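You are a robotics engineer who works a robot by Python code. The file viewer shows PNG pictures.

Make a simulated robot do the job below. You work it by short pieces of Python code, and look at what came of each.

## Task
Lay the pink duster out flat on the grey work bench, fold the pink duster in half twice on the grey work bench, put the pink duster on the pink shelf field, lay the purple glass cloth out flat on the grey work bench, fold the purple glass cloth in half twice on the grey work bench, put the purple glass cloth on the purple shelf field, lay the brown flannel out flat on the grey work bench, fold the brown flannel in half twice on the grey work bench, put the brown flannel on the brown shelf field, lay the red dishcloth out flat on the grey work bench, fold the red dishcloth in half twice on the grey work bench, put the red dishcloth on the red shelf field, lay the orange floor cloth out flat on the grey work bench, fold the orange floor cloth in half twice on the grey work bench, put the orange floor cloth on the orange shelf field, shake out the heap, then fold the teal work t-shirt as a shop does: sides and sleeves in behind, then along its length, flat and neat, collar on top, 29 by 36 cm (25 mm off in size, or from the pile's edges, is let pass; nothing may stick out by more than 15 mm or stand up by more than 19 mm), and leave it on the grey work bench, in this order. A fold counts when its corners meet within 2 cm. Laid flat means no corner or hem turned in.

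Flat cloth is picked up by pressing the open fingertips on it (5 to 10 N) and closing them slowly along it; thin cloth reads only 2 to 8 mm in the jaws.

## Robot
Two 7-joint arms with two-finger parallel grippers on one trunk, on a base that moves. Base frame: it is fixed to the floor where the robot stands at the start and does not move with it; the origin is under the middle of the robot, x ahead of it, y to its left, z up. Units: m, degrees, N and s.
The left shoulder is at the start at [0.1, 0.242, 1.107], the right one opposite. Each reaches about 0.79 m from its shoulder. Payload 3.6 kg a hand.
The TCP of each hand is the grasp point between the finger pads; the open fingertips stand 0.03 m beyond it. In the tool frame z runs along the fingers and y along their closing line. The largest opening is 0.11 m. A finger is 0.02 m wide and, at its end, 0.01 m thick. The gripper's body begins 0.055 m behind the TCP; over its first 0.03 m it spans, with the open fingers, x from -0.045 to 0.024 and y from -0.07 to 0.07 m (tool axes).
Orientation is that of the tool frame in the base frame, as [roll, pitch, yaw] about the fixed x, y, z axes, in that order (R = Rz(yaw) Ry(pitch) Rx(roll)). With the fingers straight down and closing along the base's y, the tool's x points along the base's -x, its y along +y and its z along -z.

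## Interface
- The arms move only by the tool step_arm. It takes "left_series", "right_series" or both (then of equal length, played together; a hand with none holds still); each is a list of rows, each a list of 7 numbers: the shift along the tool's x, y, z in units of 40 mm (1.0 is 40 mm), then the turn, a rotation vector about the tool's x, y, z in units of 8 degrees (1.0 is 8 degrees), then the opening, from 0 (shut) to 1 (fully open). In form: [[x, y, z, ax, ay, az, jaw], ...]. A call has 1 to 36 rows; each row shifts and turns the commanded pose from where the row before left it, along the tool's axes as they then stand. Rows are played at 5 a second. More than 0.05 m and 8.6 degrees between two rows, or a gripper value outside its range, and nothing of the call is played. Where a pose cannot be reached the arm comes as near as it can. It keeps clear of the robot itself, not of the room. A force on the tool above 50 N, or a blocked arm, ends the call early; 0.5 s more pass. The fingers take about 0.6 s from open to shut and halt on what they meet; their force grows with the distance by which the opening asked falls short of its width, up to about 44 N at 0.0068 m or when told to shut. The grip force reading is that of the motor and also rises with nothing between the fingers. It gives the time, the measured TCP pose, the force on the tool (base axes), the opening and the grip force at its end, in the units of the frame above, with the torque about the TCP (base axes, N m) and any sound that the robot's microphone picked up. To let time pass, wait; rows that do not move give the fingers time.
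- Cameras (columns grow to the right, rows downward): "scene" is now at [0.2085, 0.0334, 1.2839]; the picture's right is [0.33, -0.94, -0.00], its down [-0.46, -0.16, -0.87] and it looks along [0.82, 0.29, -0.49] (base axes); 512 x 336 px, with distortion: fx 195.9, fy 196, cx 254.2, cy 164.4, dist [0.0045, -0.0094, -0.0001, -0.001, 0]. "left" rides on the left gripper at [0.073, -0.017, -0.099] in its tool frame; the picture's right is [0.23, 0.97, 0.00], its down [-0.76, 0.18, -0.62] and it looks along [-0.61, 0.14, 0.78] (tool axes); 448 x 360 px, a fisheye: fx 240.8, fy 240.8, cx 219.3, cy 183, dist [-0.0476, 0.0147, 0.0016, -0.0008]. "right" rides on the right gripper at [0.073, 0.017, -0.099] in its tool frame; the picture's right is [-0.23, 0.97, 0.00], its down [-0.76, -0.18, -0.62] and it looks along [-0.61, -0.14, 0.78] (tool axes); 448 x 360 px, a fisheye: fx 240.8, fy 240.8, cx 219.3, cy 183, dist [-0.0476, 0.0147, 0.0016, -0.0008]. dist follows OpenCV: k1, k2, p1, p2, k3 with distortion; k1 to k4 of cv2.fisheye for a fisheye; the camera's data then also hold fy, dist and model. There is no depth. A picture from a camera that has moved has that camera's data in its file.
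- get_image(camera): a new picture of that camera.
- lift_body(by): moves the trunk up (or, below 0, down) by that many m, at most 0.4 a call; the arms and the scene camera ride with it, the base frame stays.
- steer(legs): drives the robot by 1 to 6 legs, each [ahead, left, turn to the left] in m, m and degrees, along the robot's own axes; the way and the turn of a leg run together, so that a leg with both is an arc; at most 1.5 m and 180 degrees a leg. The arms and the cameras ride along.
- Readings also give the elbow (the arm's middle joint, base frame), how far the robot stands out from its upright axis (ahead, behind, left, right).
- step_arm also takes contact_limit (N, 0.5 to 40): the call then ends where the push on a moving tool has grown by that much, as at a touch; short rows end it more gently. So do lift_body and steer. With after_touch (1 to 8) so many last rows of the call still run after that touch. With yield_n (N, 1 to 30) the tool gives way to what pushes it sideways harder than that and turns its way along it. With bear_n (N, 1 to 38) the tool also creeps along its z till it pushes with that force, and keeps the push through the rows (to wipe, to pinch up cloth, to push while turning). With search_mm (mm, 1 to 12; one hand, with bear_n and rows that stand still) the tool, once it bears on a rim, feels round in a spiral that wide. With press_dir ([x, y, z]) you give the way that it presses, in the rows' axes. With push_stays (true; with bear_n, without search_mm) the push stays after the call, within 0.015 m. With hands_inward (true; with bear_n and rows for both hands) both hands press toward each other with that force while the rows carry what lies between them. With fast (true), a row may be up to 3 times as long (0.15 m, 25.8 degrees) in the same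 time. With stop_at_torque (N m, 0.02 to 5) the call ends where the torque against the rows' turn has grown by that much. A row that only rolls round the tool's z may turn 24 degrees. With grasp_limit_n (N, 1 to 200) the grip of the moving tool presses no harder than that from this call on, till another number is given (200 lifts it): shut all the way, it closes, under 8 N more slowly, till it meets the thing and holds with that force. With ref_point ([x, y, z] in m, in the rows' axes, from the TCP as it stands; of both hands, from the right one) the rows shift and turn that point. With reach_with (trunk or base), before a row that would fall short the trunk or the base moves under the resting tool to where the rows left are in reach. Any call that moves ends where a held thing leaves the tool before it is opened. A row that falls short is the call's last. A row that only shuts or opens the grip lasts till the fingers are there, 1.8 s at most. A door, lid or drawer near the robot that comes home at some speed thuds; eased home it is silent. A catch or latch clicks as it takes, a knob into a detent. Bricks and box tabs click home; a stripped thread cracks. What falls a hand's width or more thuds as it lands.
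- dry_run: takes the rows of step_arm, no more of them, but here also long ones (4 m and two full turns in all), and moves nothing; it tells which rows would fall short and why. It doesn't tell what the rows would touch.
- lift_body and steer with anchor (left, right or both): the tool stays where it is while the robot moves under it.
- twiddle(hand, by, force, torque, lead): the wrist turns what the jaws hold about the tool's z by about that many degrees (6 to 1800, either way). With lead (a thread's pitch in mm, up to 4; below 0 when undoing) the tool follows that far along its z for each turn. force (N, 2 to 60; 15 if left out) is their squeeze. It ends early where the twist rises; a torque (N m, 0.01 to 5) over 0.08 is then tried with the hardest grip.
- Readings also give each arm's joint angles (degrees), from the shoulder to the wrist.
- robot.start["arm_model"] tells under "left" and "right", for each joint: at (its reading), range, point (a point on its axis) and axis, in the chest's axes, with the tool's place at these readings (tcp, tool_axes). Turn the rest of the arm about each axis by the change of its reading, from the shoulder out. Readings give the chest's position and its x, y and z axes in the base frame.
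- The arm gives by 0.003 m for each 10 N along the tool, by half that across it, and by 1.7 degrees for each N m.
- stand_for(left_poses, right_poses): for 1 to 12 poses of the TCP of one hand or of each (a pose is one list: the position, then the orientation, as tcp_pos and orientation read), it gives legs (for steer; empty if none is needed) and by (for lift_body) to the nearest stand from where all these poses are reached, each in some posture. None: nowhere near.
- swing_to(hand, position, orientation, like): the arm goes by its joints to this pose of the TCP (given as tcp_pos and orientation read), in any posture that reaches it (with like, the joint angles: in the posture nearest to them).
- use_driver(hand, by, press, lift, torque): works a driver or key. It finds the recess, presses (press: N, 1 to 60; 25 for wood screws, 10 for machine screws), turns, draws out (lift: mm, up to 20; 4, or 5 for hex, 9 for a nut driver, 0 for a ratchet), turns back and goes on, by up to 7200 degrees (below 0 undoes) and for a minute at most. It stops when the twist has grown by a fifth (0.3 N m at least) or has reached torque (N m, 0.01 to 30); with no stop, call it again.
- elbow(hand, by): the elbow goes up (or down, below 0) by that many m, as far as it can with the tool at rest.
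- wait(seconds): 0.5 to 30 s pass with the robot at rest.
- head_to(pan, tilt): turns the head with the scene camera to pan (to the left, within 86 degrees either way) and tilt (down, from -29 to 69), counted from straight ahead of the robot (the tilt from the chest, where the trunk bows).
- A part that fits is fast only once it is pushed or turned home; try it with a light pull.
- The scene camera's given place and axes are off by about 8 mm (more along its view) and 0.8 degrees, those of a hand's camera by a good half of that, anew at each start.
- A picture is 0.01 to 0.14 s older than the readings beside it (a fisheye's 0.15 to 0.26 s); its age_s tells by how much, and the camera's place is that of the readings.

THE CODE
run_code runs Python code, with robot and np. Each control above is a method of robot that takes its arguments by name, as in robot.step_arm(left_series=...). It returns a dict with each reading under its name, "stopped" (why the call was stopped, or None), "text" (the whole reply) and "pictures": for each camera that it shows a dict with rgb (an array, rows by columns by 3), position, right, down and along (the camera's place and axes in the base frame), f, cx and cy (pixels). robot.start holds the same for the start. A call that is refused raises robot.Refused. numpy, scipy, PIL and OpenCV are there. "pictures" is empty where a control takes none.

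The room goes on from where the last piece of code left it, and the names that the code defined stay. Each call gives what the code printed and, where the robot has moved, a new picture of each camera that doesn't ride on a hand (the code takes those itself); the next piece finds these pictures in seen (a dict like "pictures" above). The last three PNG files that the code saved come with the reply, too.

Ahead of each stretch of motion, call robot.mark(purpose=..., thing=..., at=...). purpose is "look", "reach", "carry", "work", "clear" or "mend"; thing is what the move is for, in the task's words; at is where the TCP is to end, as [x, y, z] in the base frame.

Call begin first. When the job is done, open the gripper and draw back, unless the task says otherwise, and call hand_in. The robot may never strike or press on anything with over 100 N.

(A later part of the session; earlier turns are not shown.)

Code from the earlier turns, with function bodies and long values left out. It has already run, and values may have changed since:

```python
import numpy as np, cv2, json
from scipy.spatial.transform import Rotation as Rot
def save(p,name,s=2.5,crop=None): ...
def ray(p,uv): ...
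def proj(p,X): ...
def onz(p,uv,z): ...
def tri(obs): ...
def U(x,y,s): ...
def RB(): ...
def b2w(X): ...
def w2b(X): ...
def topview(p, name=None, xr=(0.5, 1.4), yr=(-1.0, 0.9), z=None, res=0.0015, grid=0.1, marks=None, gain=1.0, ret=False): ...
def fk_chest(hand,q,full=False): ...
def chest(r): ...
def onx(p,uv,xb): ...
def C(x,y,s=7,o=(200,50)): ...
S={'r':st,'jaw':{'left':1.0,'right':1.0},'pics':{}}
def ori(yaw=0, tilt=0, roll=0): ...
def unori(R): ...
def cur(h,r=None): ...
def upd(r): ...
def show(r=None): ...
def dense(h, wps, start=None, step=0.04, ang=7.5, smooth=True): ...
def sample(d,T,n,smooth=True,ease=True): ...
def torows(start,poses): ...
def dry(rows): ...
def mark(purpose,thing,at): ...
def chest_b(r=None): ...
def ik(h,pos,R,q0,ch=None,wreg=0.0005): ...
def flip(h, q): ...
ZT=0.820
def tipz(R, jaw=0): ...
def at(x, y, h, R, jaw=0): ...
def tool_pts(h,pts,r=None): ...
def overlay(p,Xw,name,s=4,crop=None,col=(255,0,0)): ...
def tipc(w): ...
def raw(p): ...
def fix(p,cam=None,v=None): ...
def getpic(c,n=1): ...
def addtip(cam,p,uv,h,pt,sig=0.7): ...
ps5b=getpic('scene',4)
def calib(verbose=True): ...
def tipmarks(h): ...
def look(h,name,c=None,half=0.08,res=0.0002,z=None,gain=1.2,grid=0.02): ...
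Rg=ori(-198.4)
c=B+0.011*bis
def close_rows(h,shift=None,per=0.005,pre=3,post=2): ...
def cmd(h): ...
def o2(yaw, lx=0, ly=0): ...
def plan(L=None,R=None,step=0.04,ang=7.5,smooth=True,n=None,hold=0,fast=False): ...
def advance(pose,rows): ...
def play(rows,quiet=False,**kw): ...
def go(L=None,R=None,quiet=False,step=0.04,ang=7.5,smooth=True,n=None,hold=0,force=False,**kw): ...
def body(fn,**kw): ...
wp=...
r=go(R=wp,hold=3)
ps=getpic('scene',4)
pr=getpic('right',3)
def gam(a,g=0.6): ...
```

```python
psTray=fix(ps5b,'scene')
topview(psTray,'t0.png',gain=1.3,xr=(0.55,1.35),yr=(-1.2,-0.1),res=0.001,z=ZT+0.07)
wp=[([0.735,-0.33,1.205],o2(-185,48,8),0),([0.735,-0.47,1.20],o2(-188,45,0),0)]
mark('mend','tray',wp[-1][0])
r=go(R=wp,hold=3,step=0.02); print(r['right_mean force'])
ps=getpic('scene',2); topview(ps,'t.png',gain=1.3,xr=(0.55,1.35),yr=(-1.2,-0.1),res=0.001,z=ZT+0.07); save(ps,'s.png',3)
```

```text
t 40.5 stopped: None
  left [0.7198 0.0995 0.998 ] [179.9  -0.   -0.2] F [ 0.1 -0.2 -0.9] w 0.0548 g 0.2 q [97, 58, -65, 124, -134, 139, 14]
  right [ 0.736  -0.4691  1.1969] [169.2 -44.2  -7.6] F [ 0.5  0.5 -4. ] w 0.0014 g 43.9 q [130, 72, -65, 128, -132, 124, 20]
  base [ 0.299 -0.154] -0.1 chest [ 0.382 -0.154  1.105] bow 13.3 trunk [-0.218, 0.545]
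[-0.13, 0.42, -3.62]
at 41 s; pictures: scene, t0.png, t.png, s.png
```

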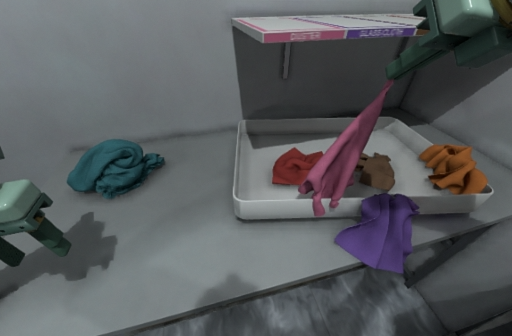

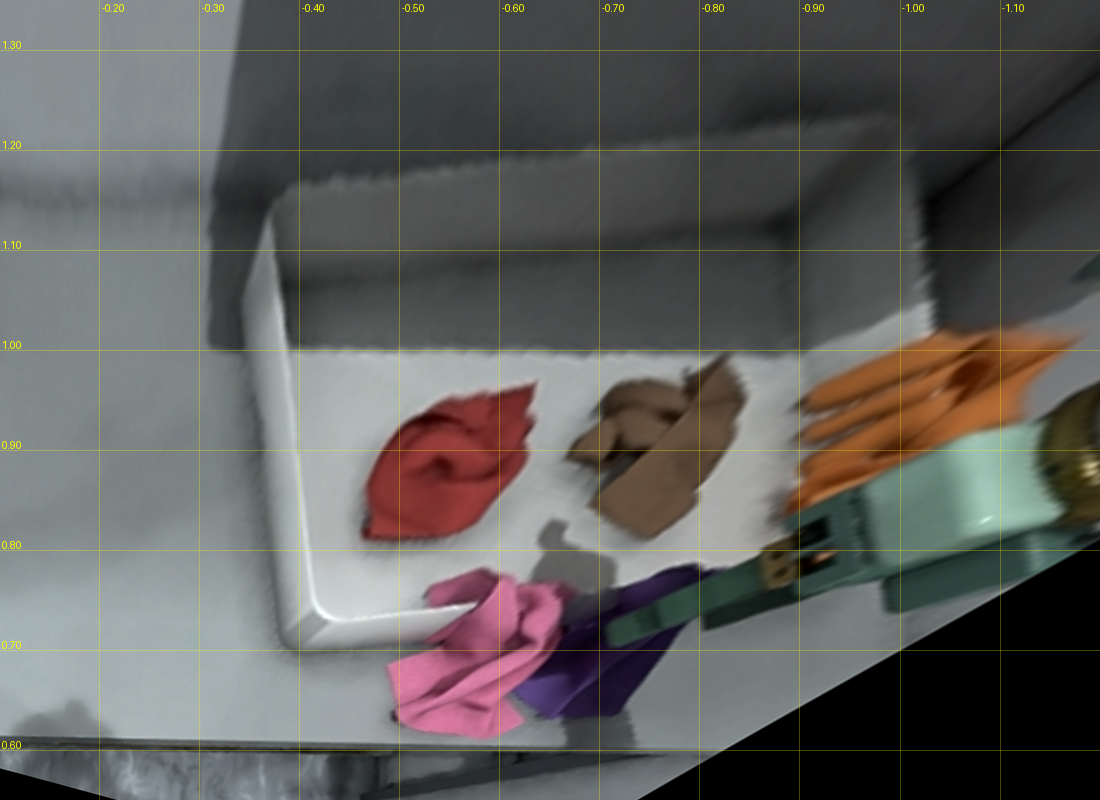

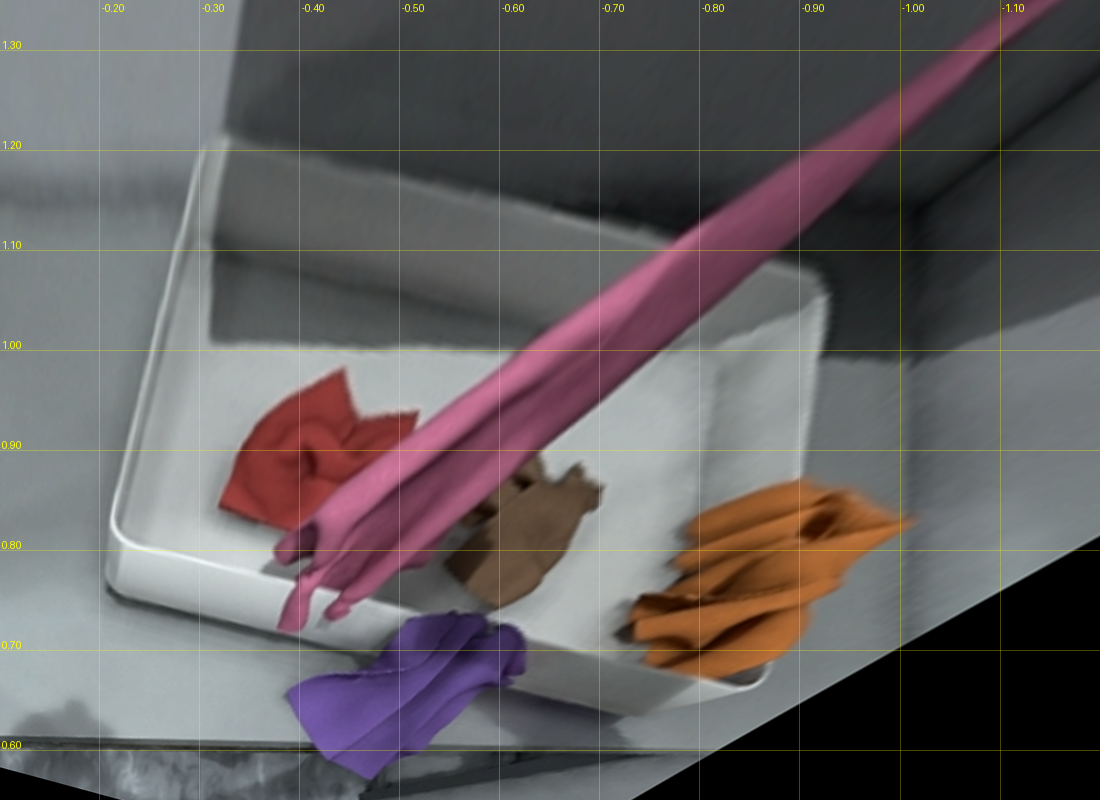

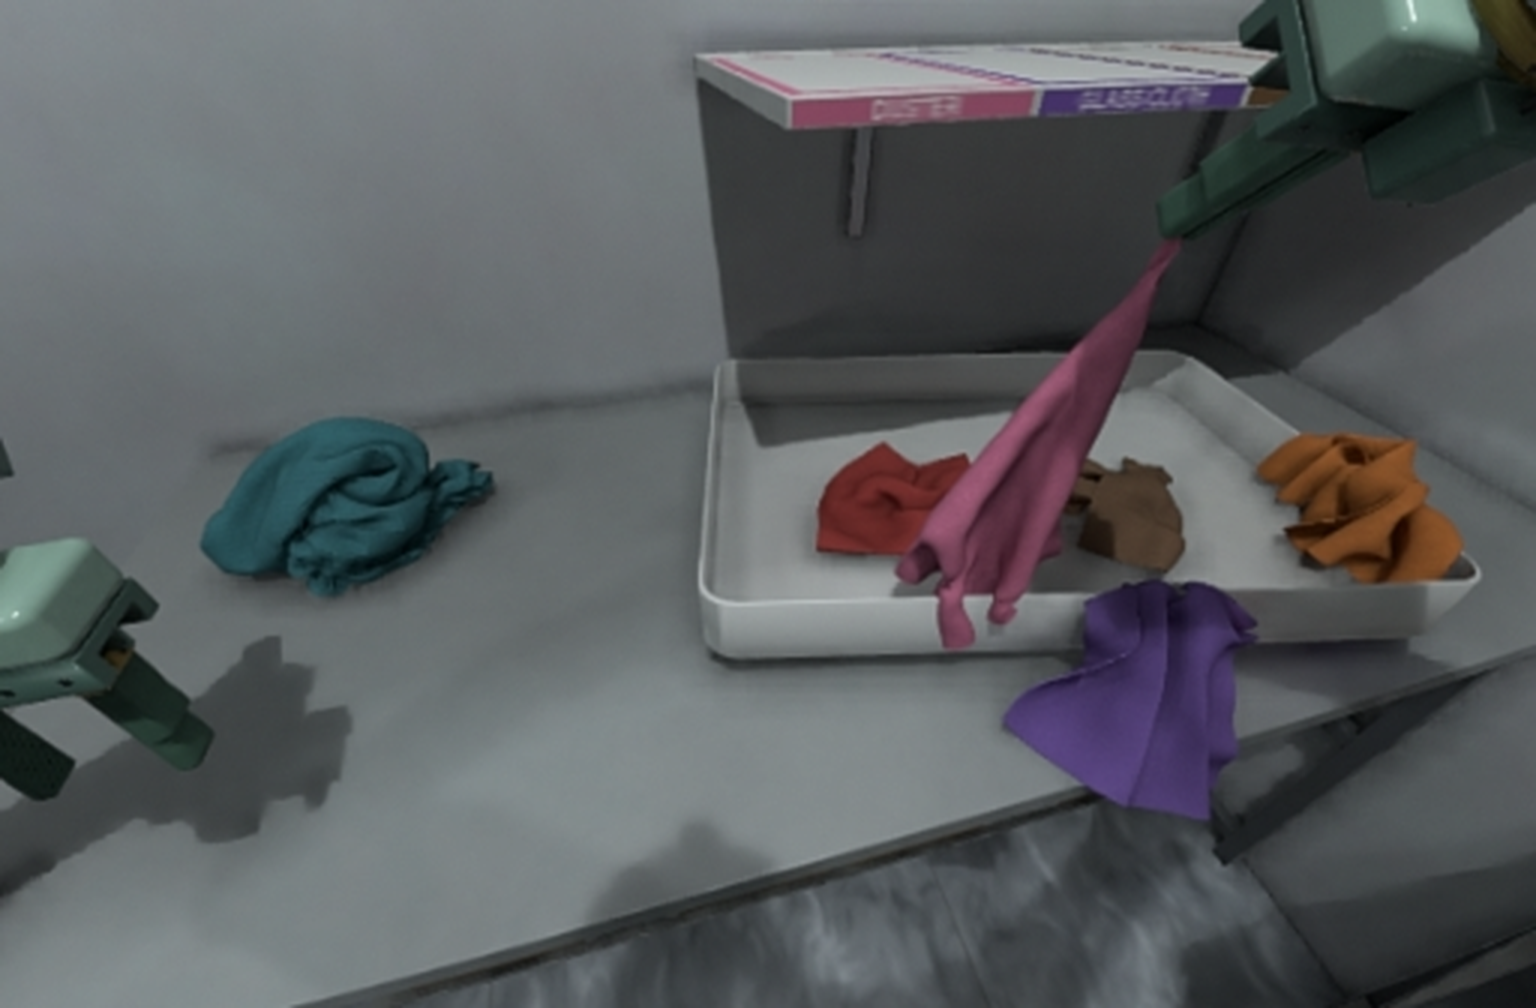

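```python
pr=getpic('right',3); save(gam(pr['rgb'],0.7),'r.png',3); ps=getpic('scene',4); save(gam(ps['rgb']),'s.png',9,(285,150,430,285))
```

```text
at 42 s; pictures: r.png, s.png
```

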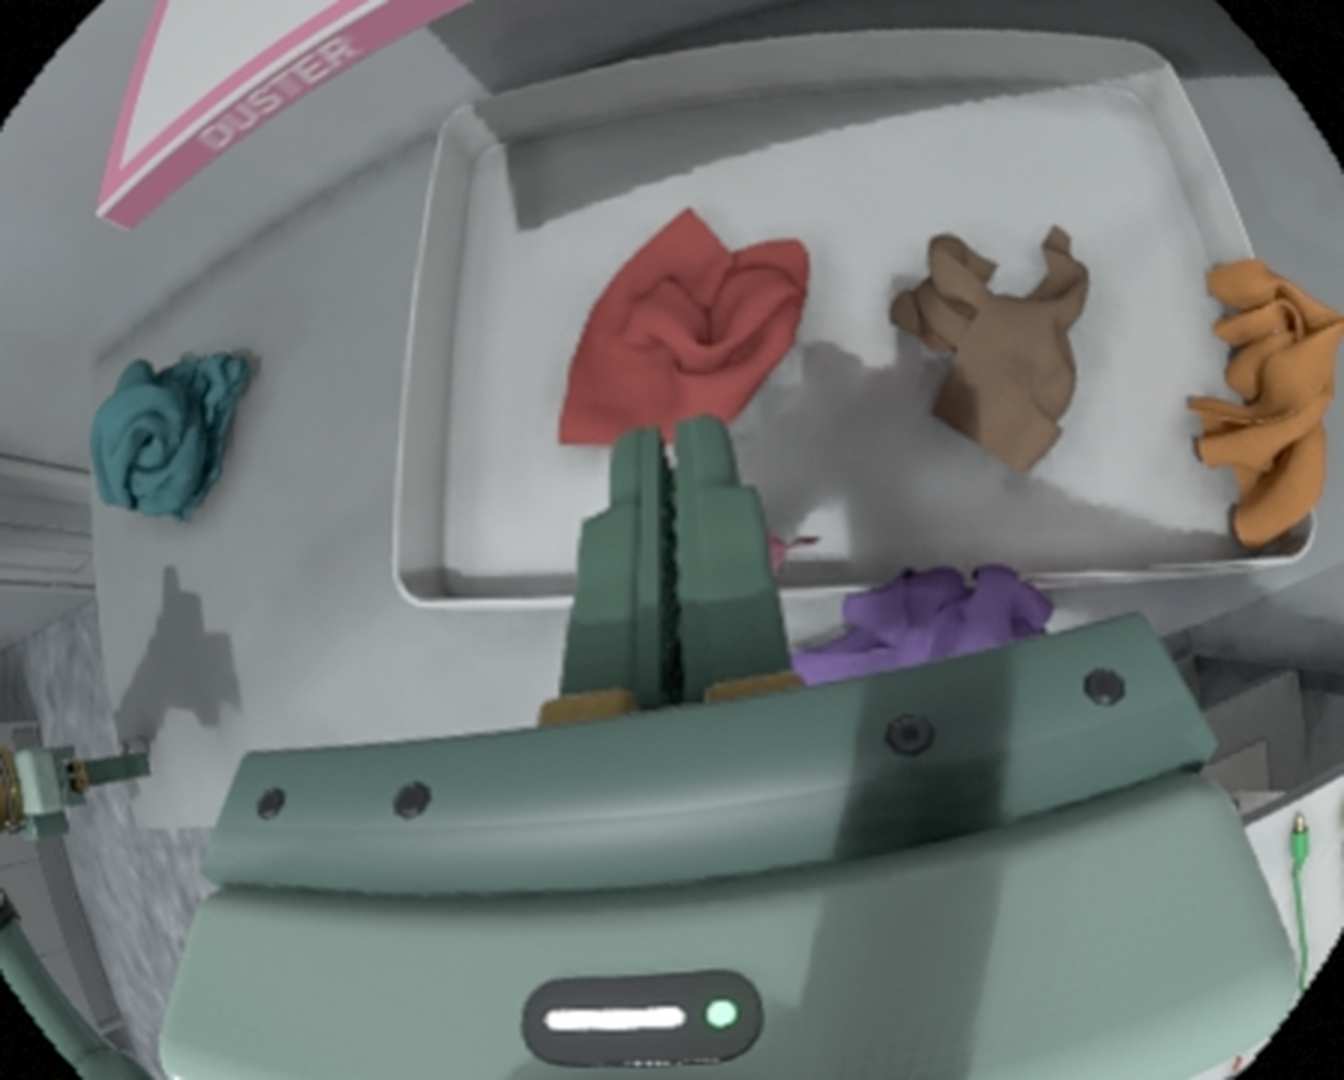

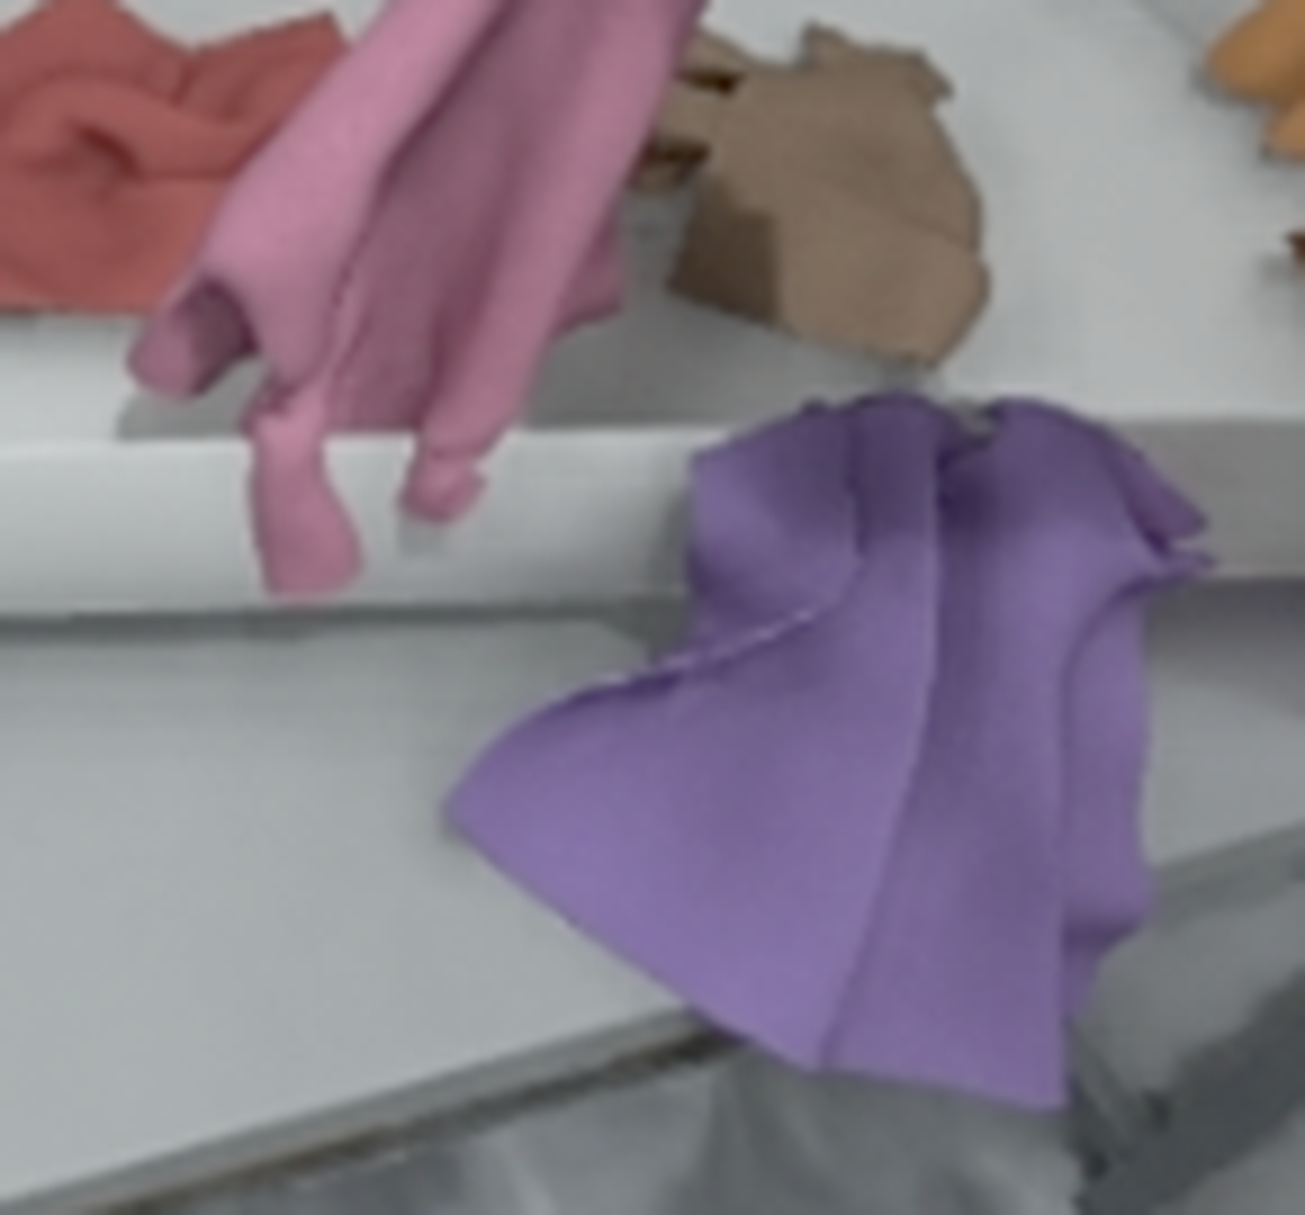

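```python
mark('mend','tray',[0.785,-0.28,0.95])
r=go(L=[([0.75,-0.1,1.0],o2(220,3),0.45),([0.78,-0.275,0.955],o2(257,8,-8),0.4)],R=[([0.735,-0.46,1.18],None,0),([0.735,-0.45,1.15],None,0)],hold=3); print(r['right_mean force'])
pl=getpic('left',3); save(gam(pl['rgb'],0.7),'l.png',3)
ps=getpic('scene',2); topview(ps,'t.png',gain=1.3,xr=(0.55,1.35),yr=(-1.2,-0.1),res=0.001,z=ZT+0.07)
topview(pl,'tl.png',gain=1.3,xr=(0.65,0.95),yr=(-0.55,-0.15),res=0.0005,z=ZT+0.07,grid=0.05,marks=tipmarks('left'))
```

```text
t 45.2 stopped: None
  left [ 0.7799 -0.2738  0.9534] [-103.3    6.     9.5] F [-0.4 -0.3 -0.2] w 0.0437 g 0.1 q [99, -5, -77, 83, -142, 115, 125]
  right [ 0.7338 -0.4468  1.1467] [169.3 -44.3  -7.8] F [0.9 0.6 0.4] w 0.0014 g 43.8 q [123, 73, -65, 137, -134, 117, 30]
  base [ 0.299 -0.154] -0.1 chest [ 0.382 -0.155  1.104] bow 13.4 trunk [-0.218, 0.545]
[0.15, 0.23, -0.31]
at 46 s; pictures: scene, l.png, t.png, tl.png
```

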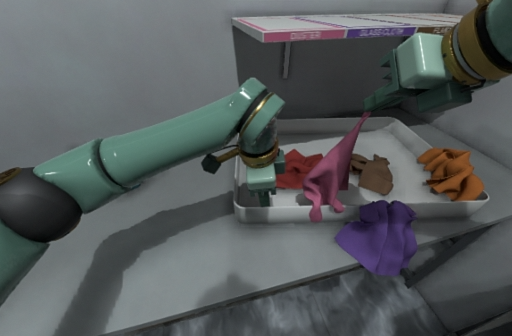

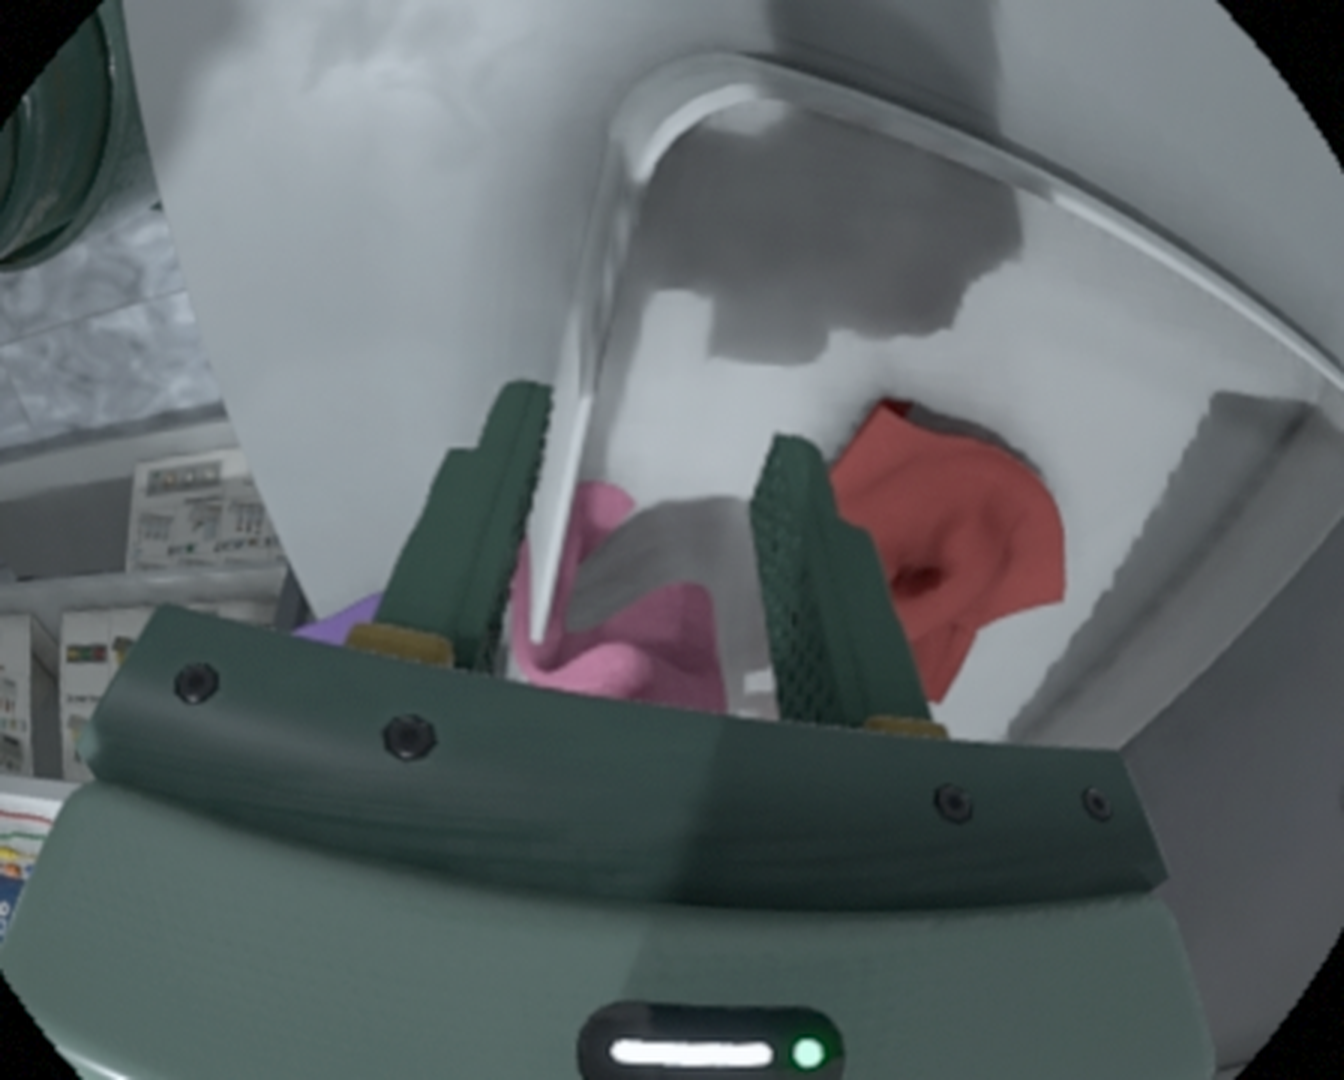

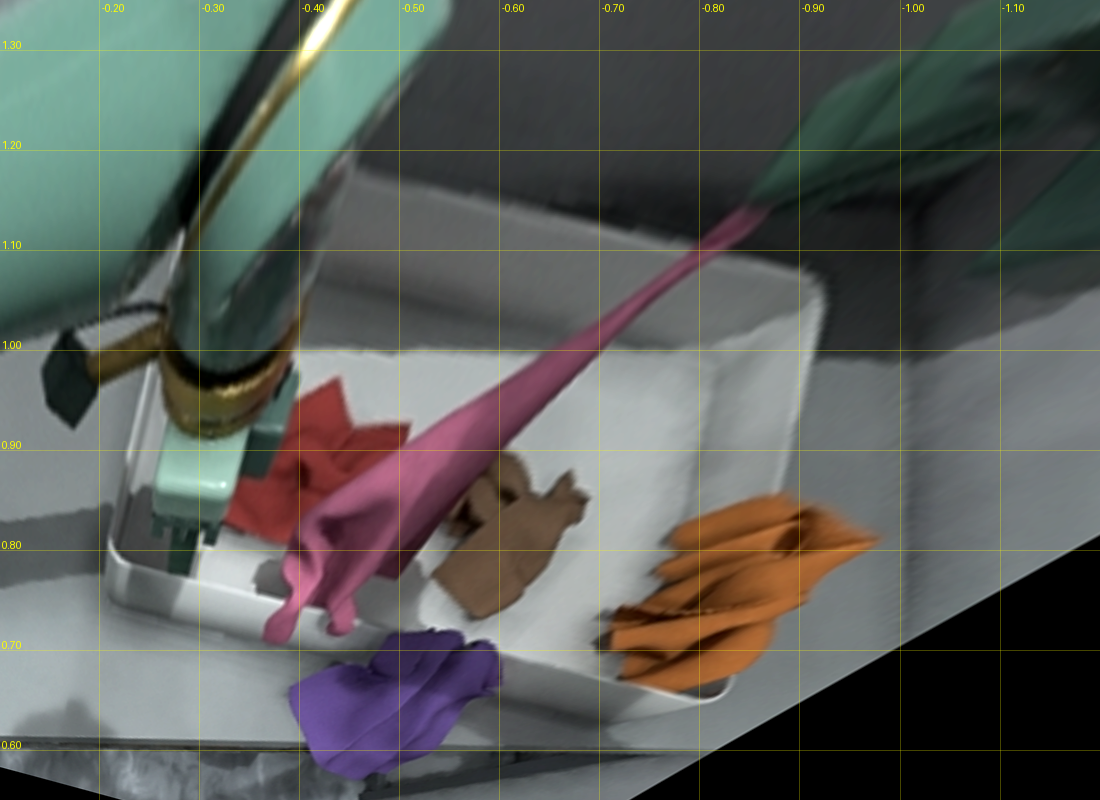

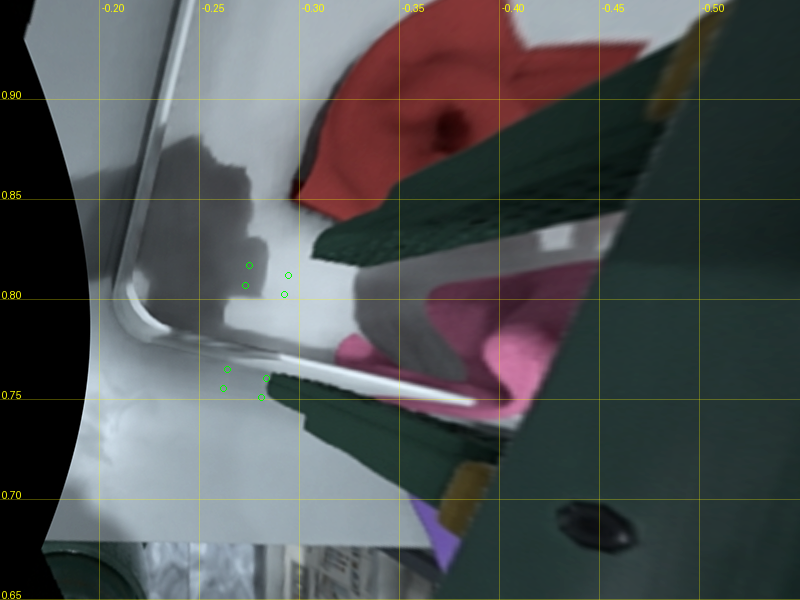

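```python
pl=getpic('left',6); save(gam(pl['rgb'],0.7),'l.png',11,(160,140,260,245))
ps=getpic('scene',6); save(gam(ps['rgb'],0.7),'s.png',11,(285,150,385,235))
for z in(0.88,0.89,0.90):
    print(z,w2b(onz(pl,[U(640,185,3),U(586,400,3),U(540,635,3)],z)).round(4), w2b(onz(ps,[(245,207),(280,207),(308,206),(450,203)],z)).round(4))
```

```text
0.88 [[ 0.7864 -0.2391  0.88  ]
 [ 0.7721 -0.2977  0.88  ]
 [ 0.7495 -0.3965  0.88  ]] [[ 0.7936 -0.2329  0.88  ]
 [ 0.7713 -0.3141  0.88  ]
 [ 0.7562 -0.3803  0.88  ]
 [ 0.6712 -0.7208  0.88  ]]
0.89 [[ 0.7853 -0.2359  0.89  ]
 [ 0.7719 -0.2908  0.89  ]
 [ 0.7508 -0.3832  0.89  ]] [[ 0.786  -0.2315  0.89  ]
 [ 0.7643 -0.3106  0.89  ]
 [ 0.7496 -0.3751  0.89  ]
 [ 0.6668 -0.7066  0.89  ]]
0.9 [[ 0.7841 -0.2327  0.9   ]
 [ 0.7716 -0.2839  0.9   ]
 [ 0.752  -0.37    0.9   ]] [[ 0.7784 -0.2301  0.9   ]
 [ 0.7573 -0.3071  0.9   ]
 [ 0.743  -0.3699  0.9   ]
 [ 0.6624 -0.6925  0.9   ]]
at 46 s; pictures: l.png, s.png
```

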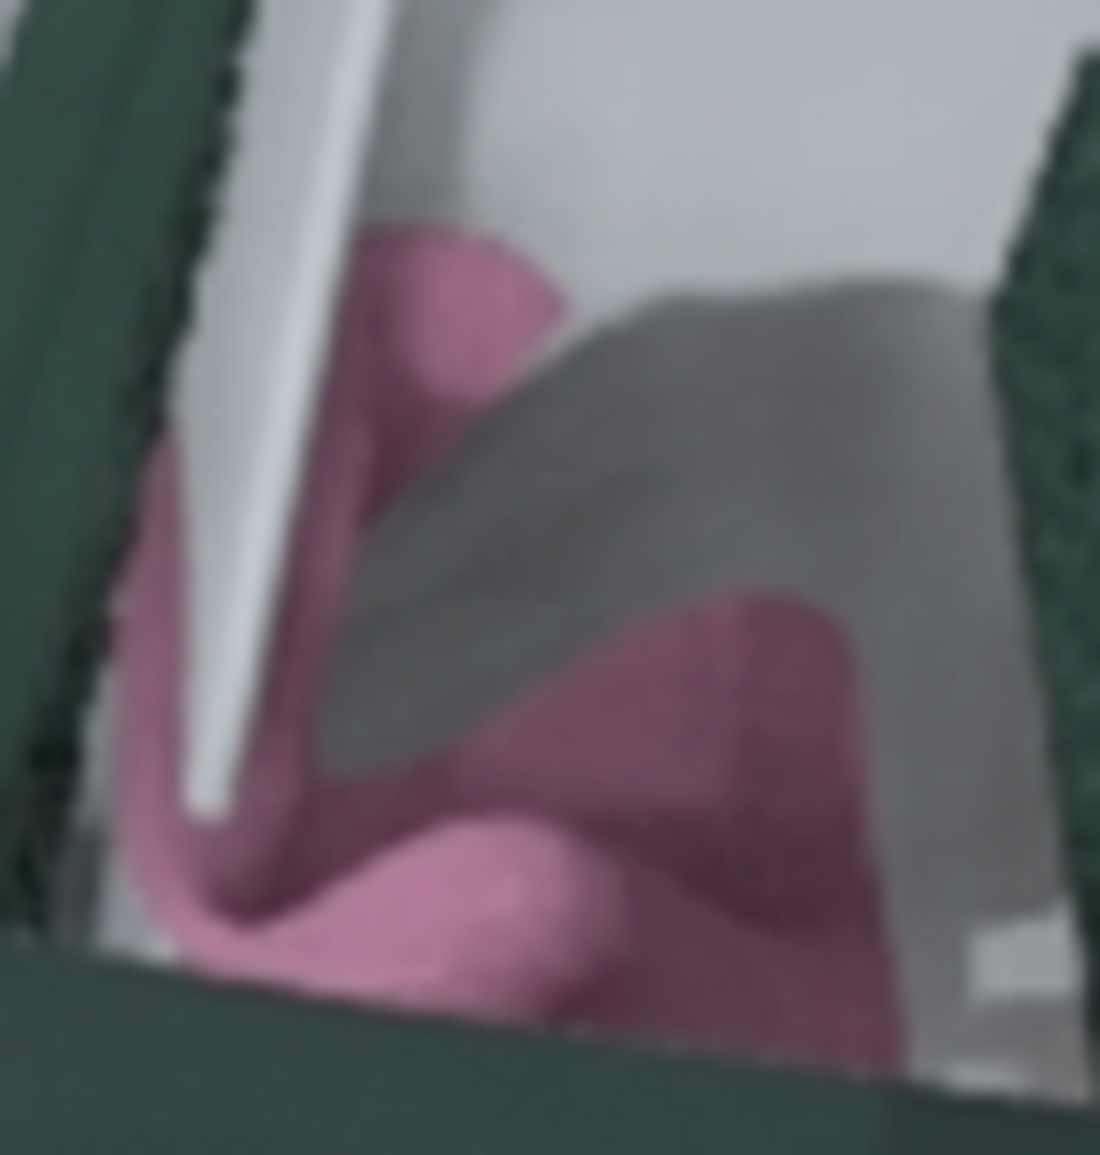

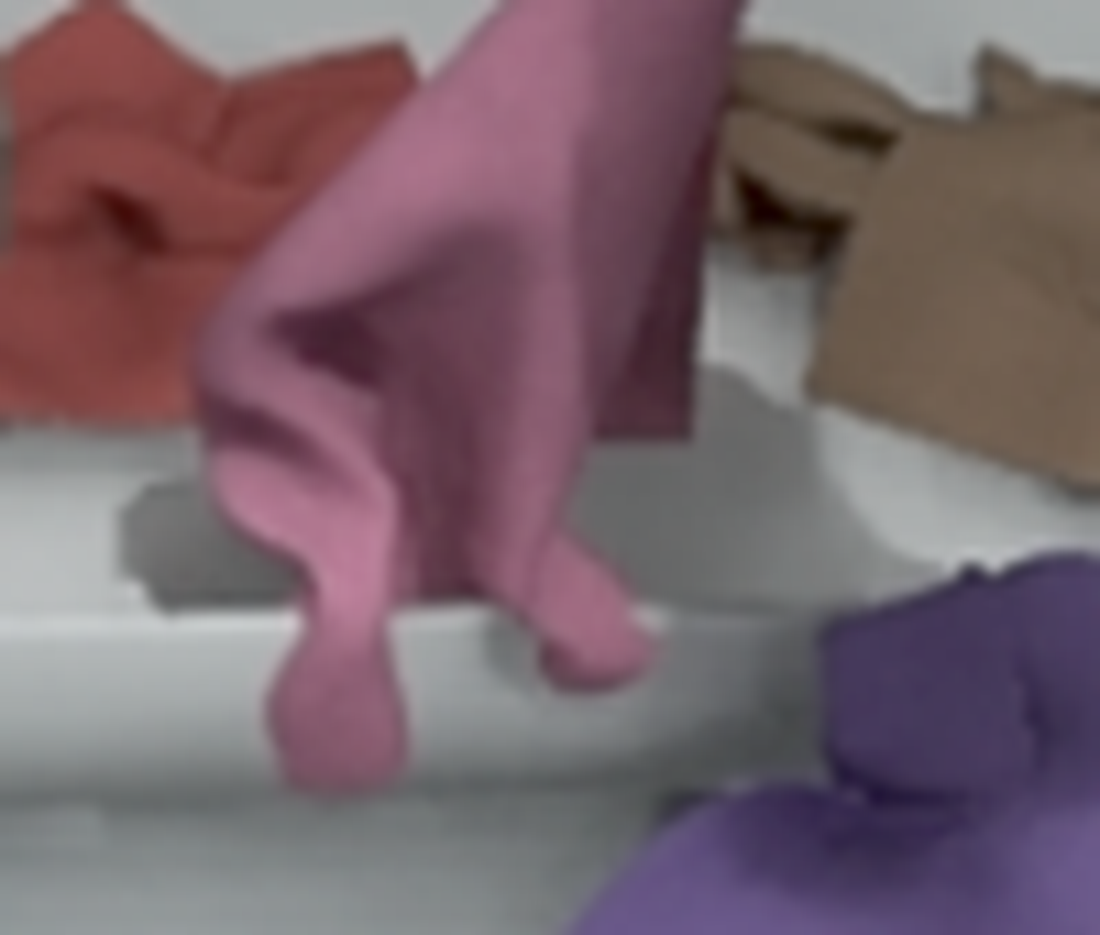

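```python
Rl=o2(257,8,-2)
mark('mend','tray',[0.767,-0.31,0.885])
r=go(L=[([0.764,-0.305,0.93],Rl,0.36),([0.767,-0.308,0.886],Rl,0.33)],step=0.025,quiet=True)
r=play({'left':[[0,0,0,0,0,0,j] for j in(0.2,0.1,0,0,0)]})
mark('mend','pink duster',[0.745,-0.40,1.20])
r=go(R=[([0.745,-0.42,1.16],None,0),([0.745,-0.40,1.22],None,0)],step=0.005,contact_limit=7)
pl=getpic('left',2); save(gam(pl['rgb'],0.7),'l.png',2.5)
ps=getpic('scene',3); save(gam(ps['rgb'],0.7),'s.png',5,(230,50,450,280))
```

```text
t 48.6 stopped: None
  left [ 0.7681 -0.3064  0.8855] [-103.3    0.2    5.5] F [-0.9 -0.4  0.4] w 0.0065 g 44.5 q [96, -14, -87, 70, -138, 109, 126]
  right [ 0.7339 -0.447   1.147 ] [169.3 -44.3  -7.8] F [-0.  -0.5  0.5] w 0.0014 g 43.7 q [121, 74, -66, 138, -134, 116, 31]
  base [ 0.299 -0.154] -0.1 chest [ 0.379 -0.155  1.111] bow 13.0 trunk [-0.224, 0.539]
t 52.8 stopped: stopped in row 18 (right hand): the force on the tool changed by as much as was asked; the commanded pose now lies on the row's line, as far along as the tool got
  left [ 0.7671 -0.3062  0.8854] [-103.     0.2    3.1] F [ 0.2 -0.1  0.6] w 0.0052 g 43.6 q [96, -15, -87, 68, -137, 110, 124]
  right [ 0.7454 -0.4021  1.1916] [169.2 -44.   -7.6] F [-0.2  0.2  0.2] w 0.0014 g 43.8 q [129, 60, -67, 130, -137, 126, 31]
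  base [ 0.299 -0.154] -0.1 chest [ 0.379 -0.155  1.111] bow 13.0 trunk [-0.224, 0.539]
at 54 s; pictures: scene, l.png, s.png
```

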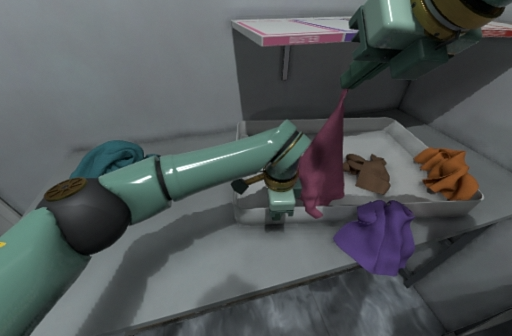

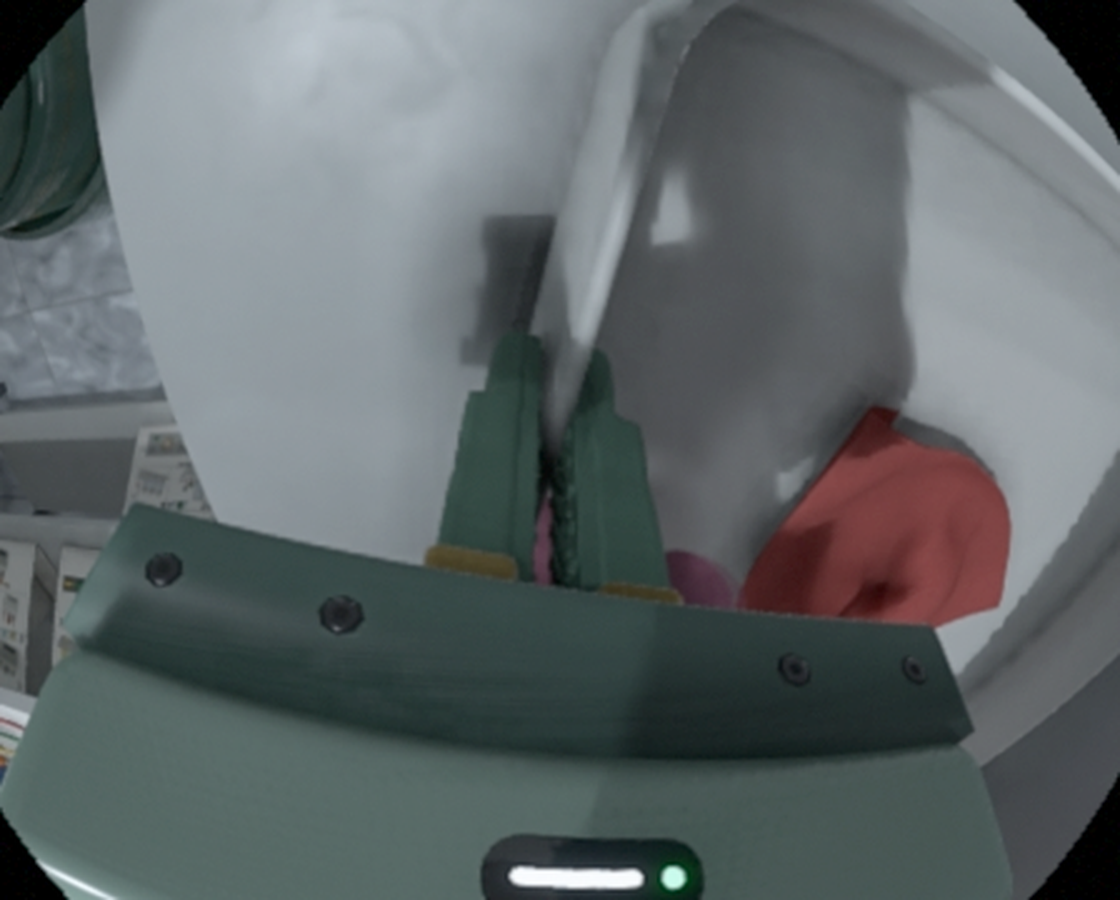

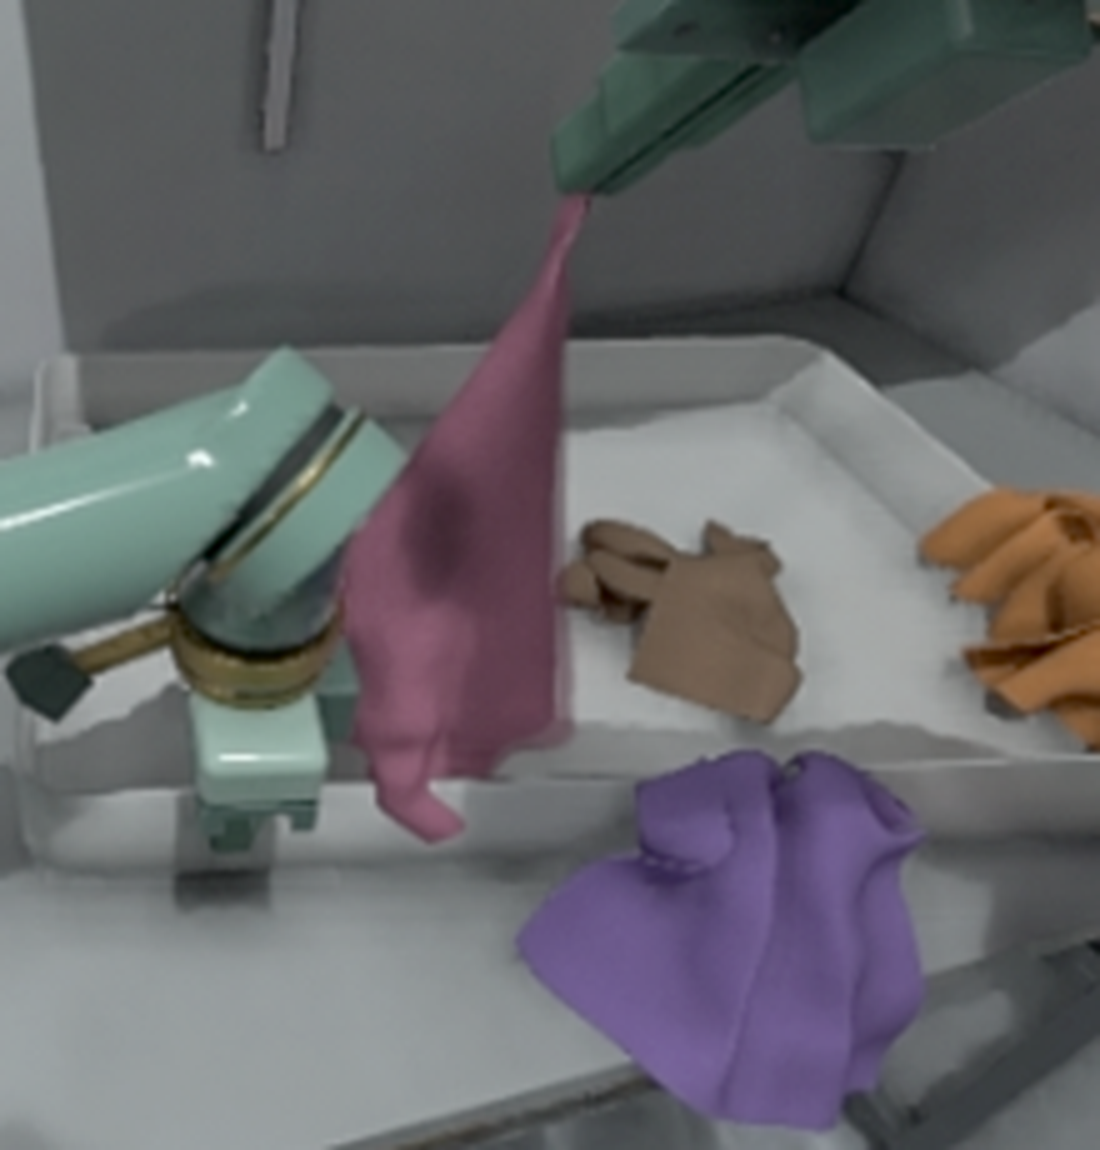

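```python
r=go(R=[([0.745,-0.40,1.27],None,0)],step=0.005,contact_limit=8)
ps=getpic('scene',1); save(gam(ps['rgb'],0.7),'s.png',5,(230,20,450,280))
```

```text
t 59.5 stopped: stopped in row 13 (right hand): the force on the tool changed by as much as was asked; the commanded pose now lies on the row's line, as far along as the tool got
  left [ 0.7659 -0.306   0.8866] [-1.03e+02  1.00e-01  8.00e-01] F [-0.1 -1.2  1.8] w 0.0041 g 44.6 q [96, -15, -87, 66, -135, 111, 122]
  right [ 0.7469 -0.3988  1.2424] [169.4 -44.1  -7.5] F [ 0.2  0.1 -7.1] w 0.0014 g 44.1 q [137, 56, -69, 121, -136, 131, 25]
  base [ 0.299 -0.154] -0.1 chest [ 0.38  -0.154  1.111] bow 13.0 trunk [-0.224, 0.539]
at 60 s; pictures: scene, s.png
```

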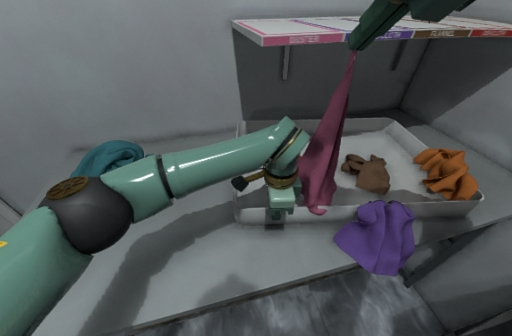

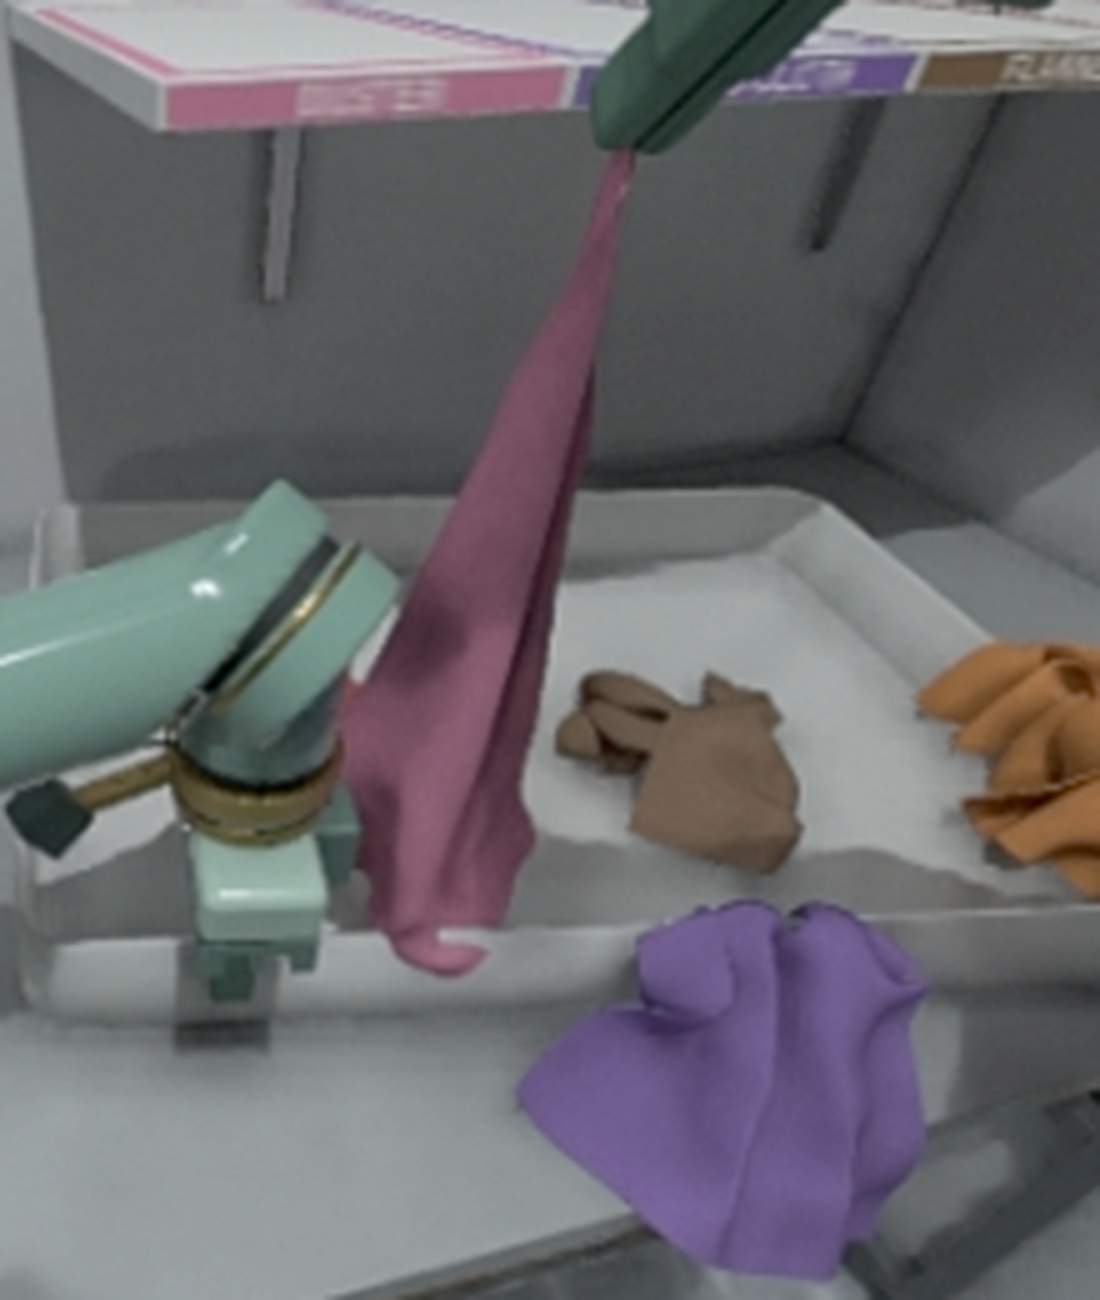

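```python
r=go(R=[([0.765,-0.40,1.29],o2(-188,55,0),0)],step=0.005,contact_limit=5)
ps=getpic('scene',1); save(gam(ps['rgb'],0.7),'s.png',4.5,(230,0,450,280)); print(r['text'][:900])
```

```text
t 64.0 stopped: None
  left [ 0.7662 -0.3055  0.8857] [-102.9    0.3    0.8] F [-0.7  1.2 -3. ] w 0.0041 g 44.3 q [96, -15, -87, 66, -135, 111, 122]
  right [ 0.7626 -0.3998  1.292 ] [166.1 -54.1 -11.6] F [-0.1  0.3 -0.2] w 0.0014 g 44.3 q [139, 54, -68, 118, -141, 126, 24]
  base [ 0.299 -0.154] -0.1 chest [ 0.38  -0.154  1.111] bow 13.0 trunk [-0.224, 0.539]
clock: 64.0
left_tcp_pos: [0.7815, 0.2639, 0.8857]
left_orientation: [179.2, 0.3, 117.5]
left_force: [-1.3, 0.5, -3.0]
left_wrist_torque: [-0.72, 1.23, 0.07]
left_grip_width: 0.0041
left_finger_force: 44.3
left_joint angles: [95.7, -15.3, -86.9, 65.8, -135.1, 111.0, 121.9]
left_elbow: [0.5386, 0.4294, 1.0733]
right_tcp_pos: [0.8398, 0.1898, 1.292]
right_orientation: [-168.4, -54.1, 26.5]
right_force: [-0.3, 0.2, -0.2]
right_wrist_torque: [0.02, -0.02, 0.03]
right_grip_width: 0.0014
right_finger_force: 44.3
right_joint angles: [139.4, 53.9, -67.6, 117.5, -140.9, 126.3, 24.2]
right_elbow: [0.8344, -0.1238, 1.2396]
right joints allow a turn about the tool's z of: [160.0, -210.0]
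trunk travel left (down, up): [-0.224, 0.539]
robot x, y, heading: [0.3273, 0.0761, 40.3]
stands out: [0.528, 0.308, 0.307, 0.55]
chest position: [0.389, 0.1288, 1.1114]
chest axes: [[0.743, 0.6306, -0.2244], [-0.64
at 64 s; pictures: scene, s.png
```

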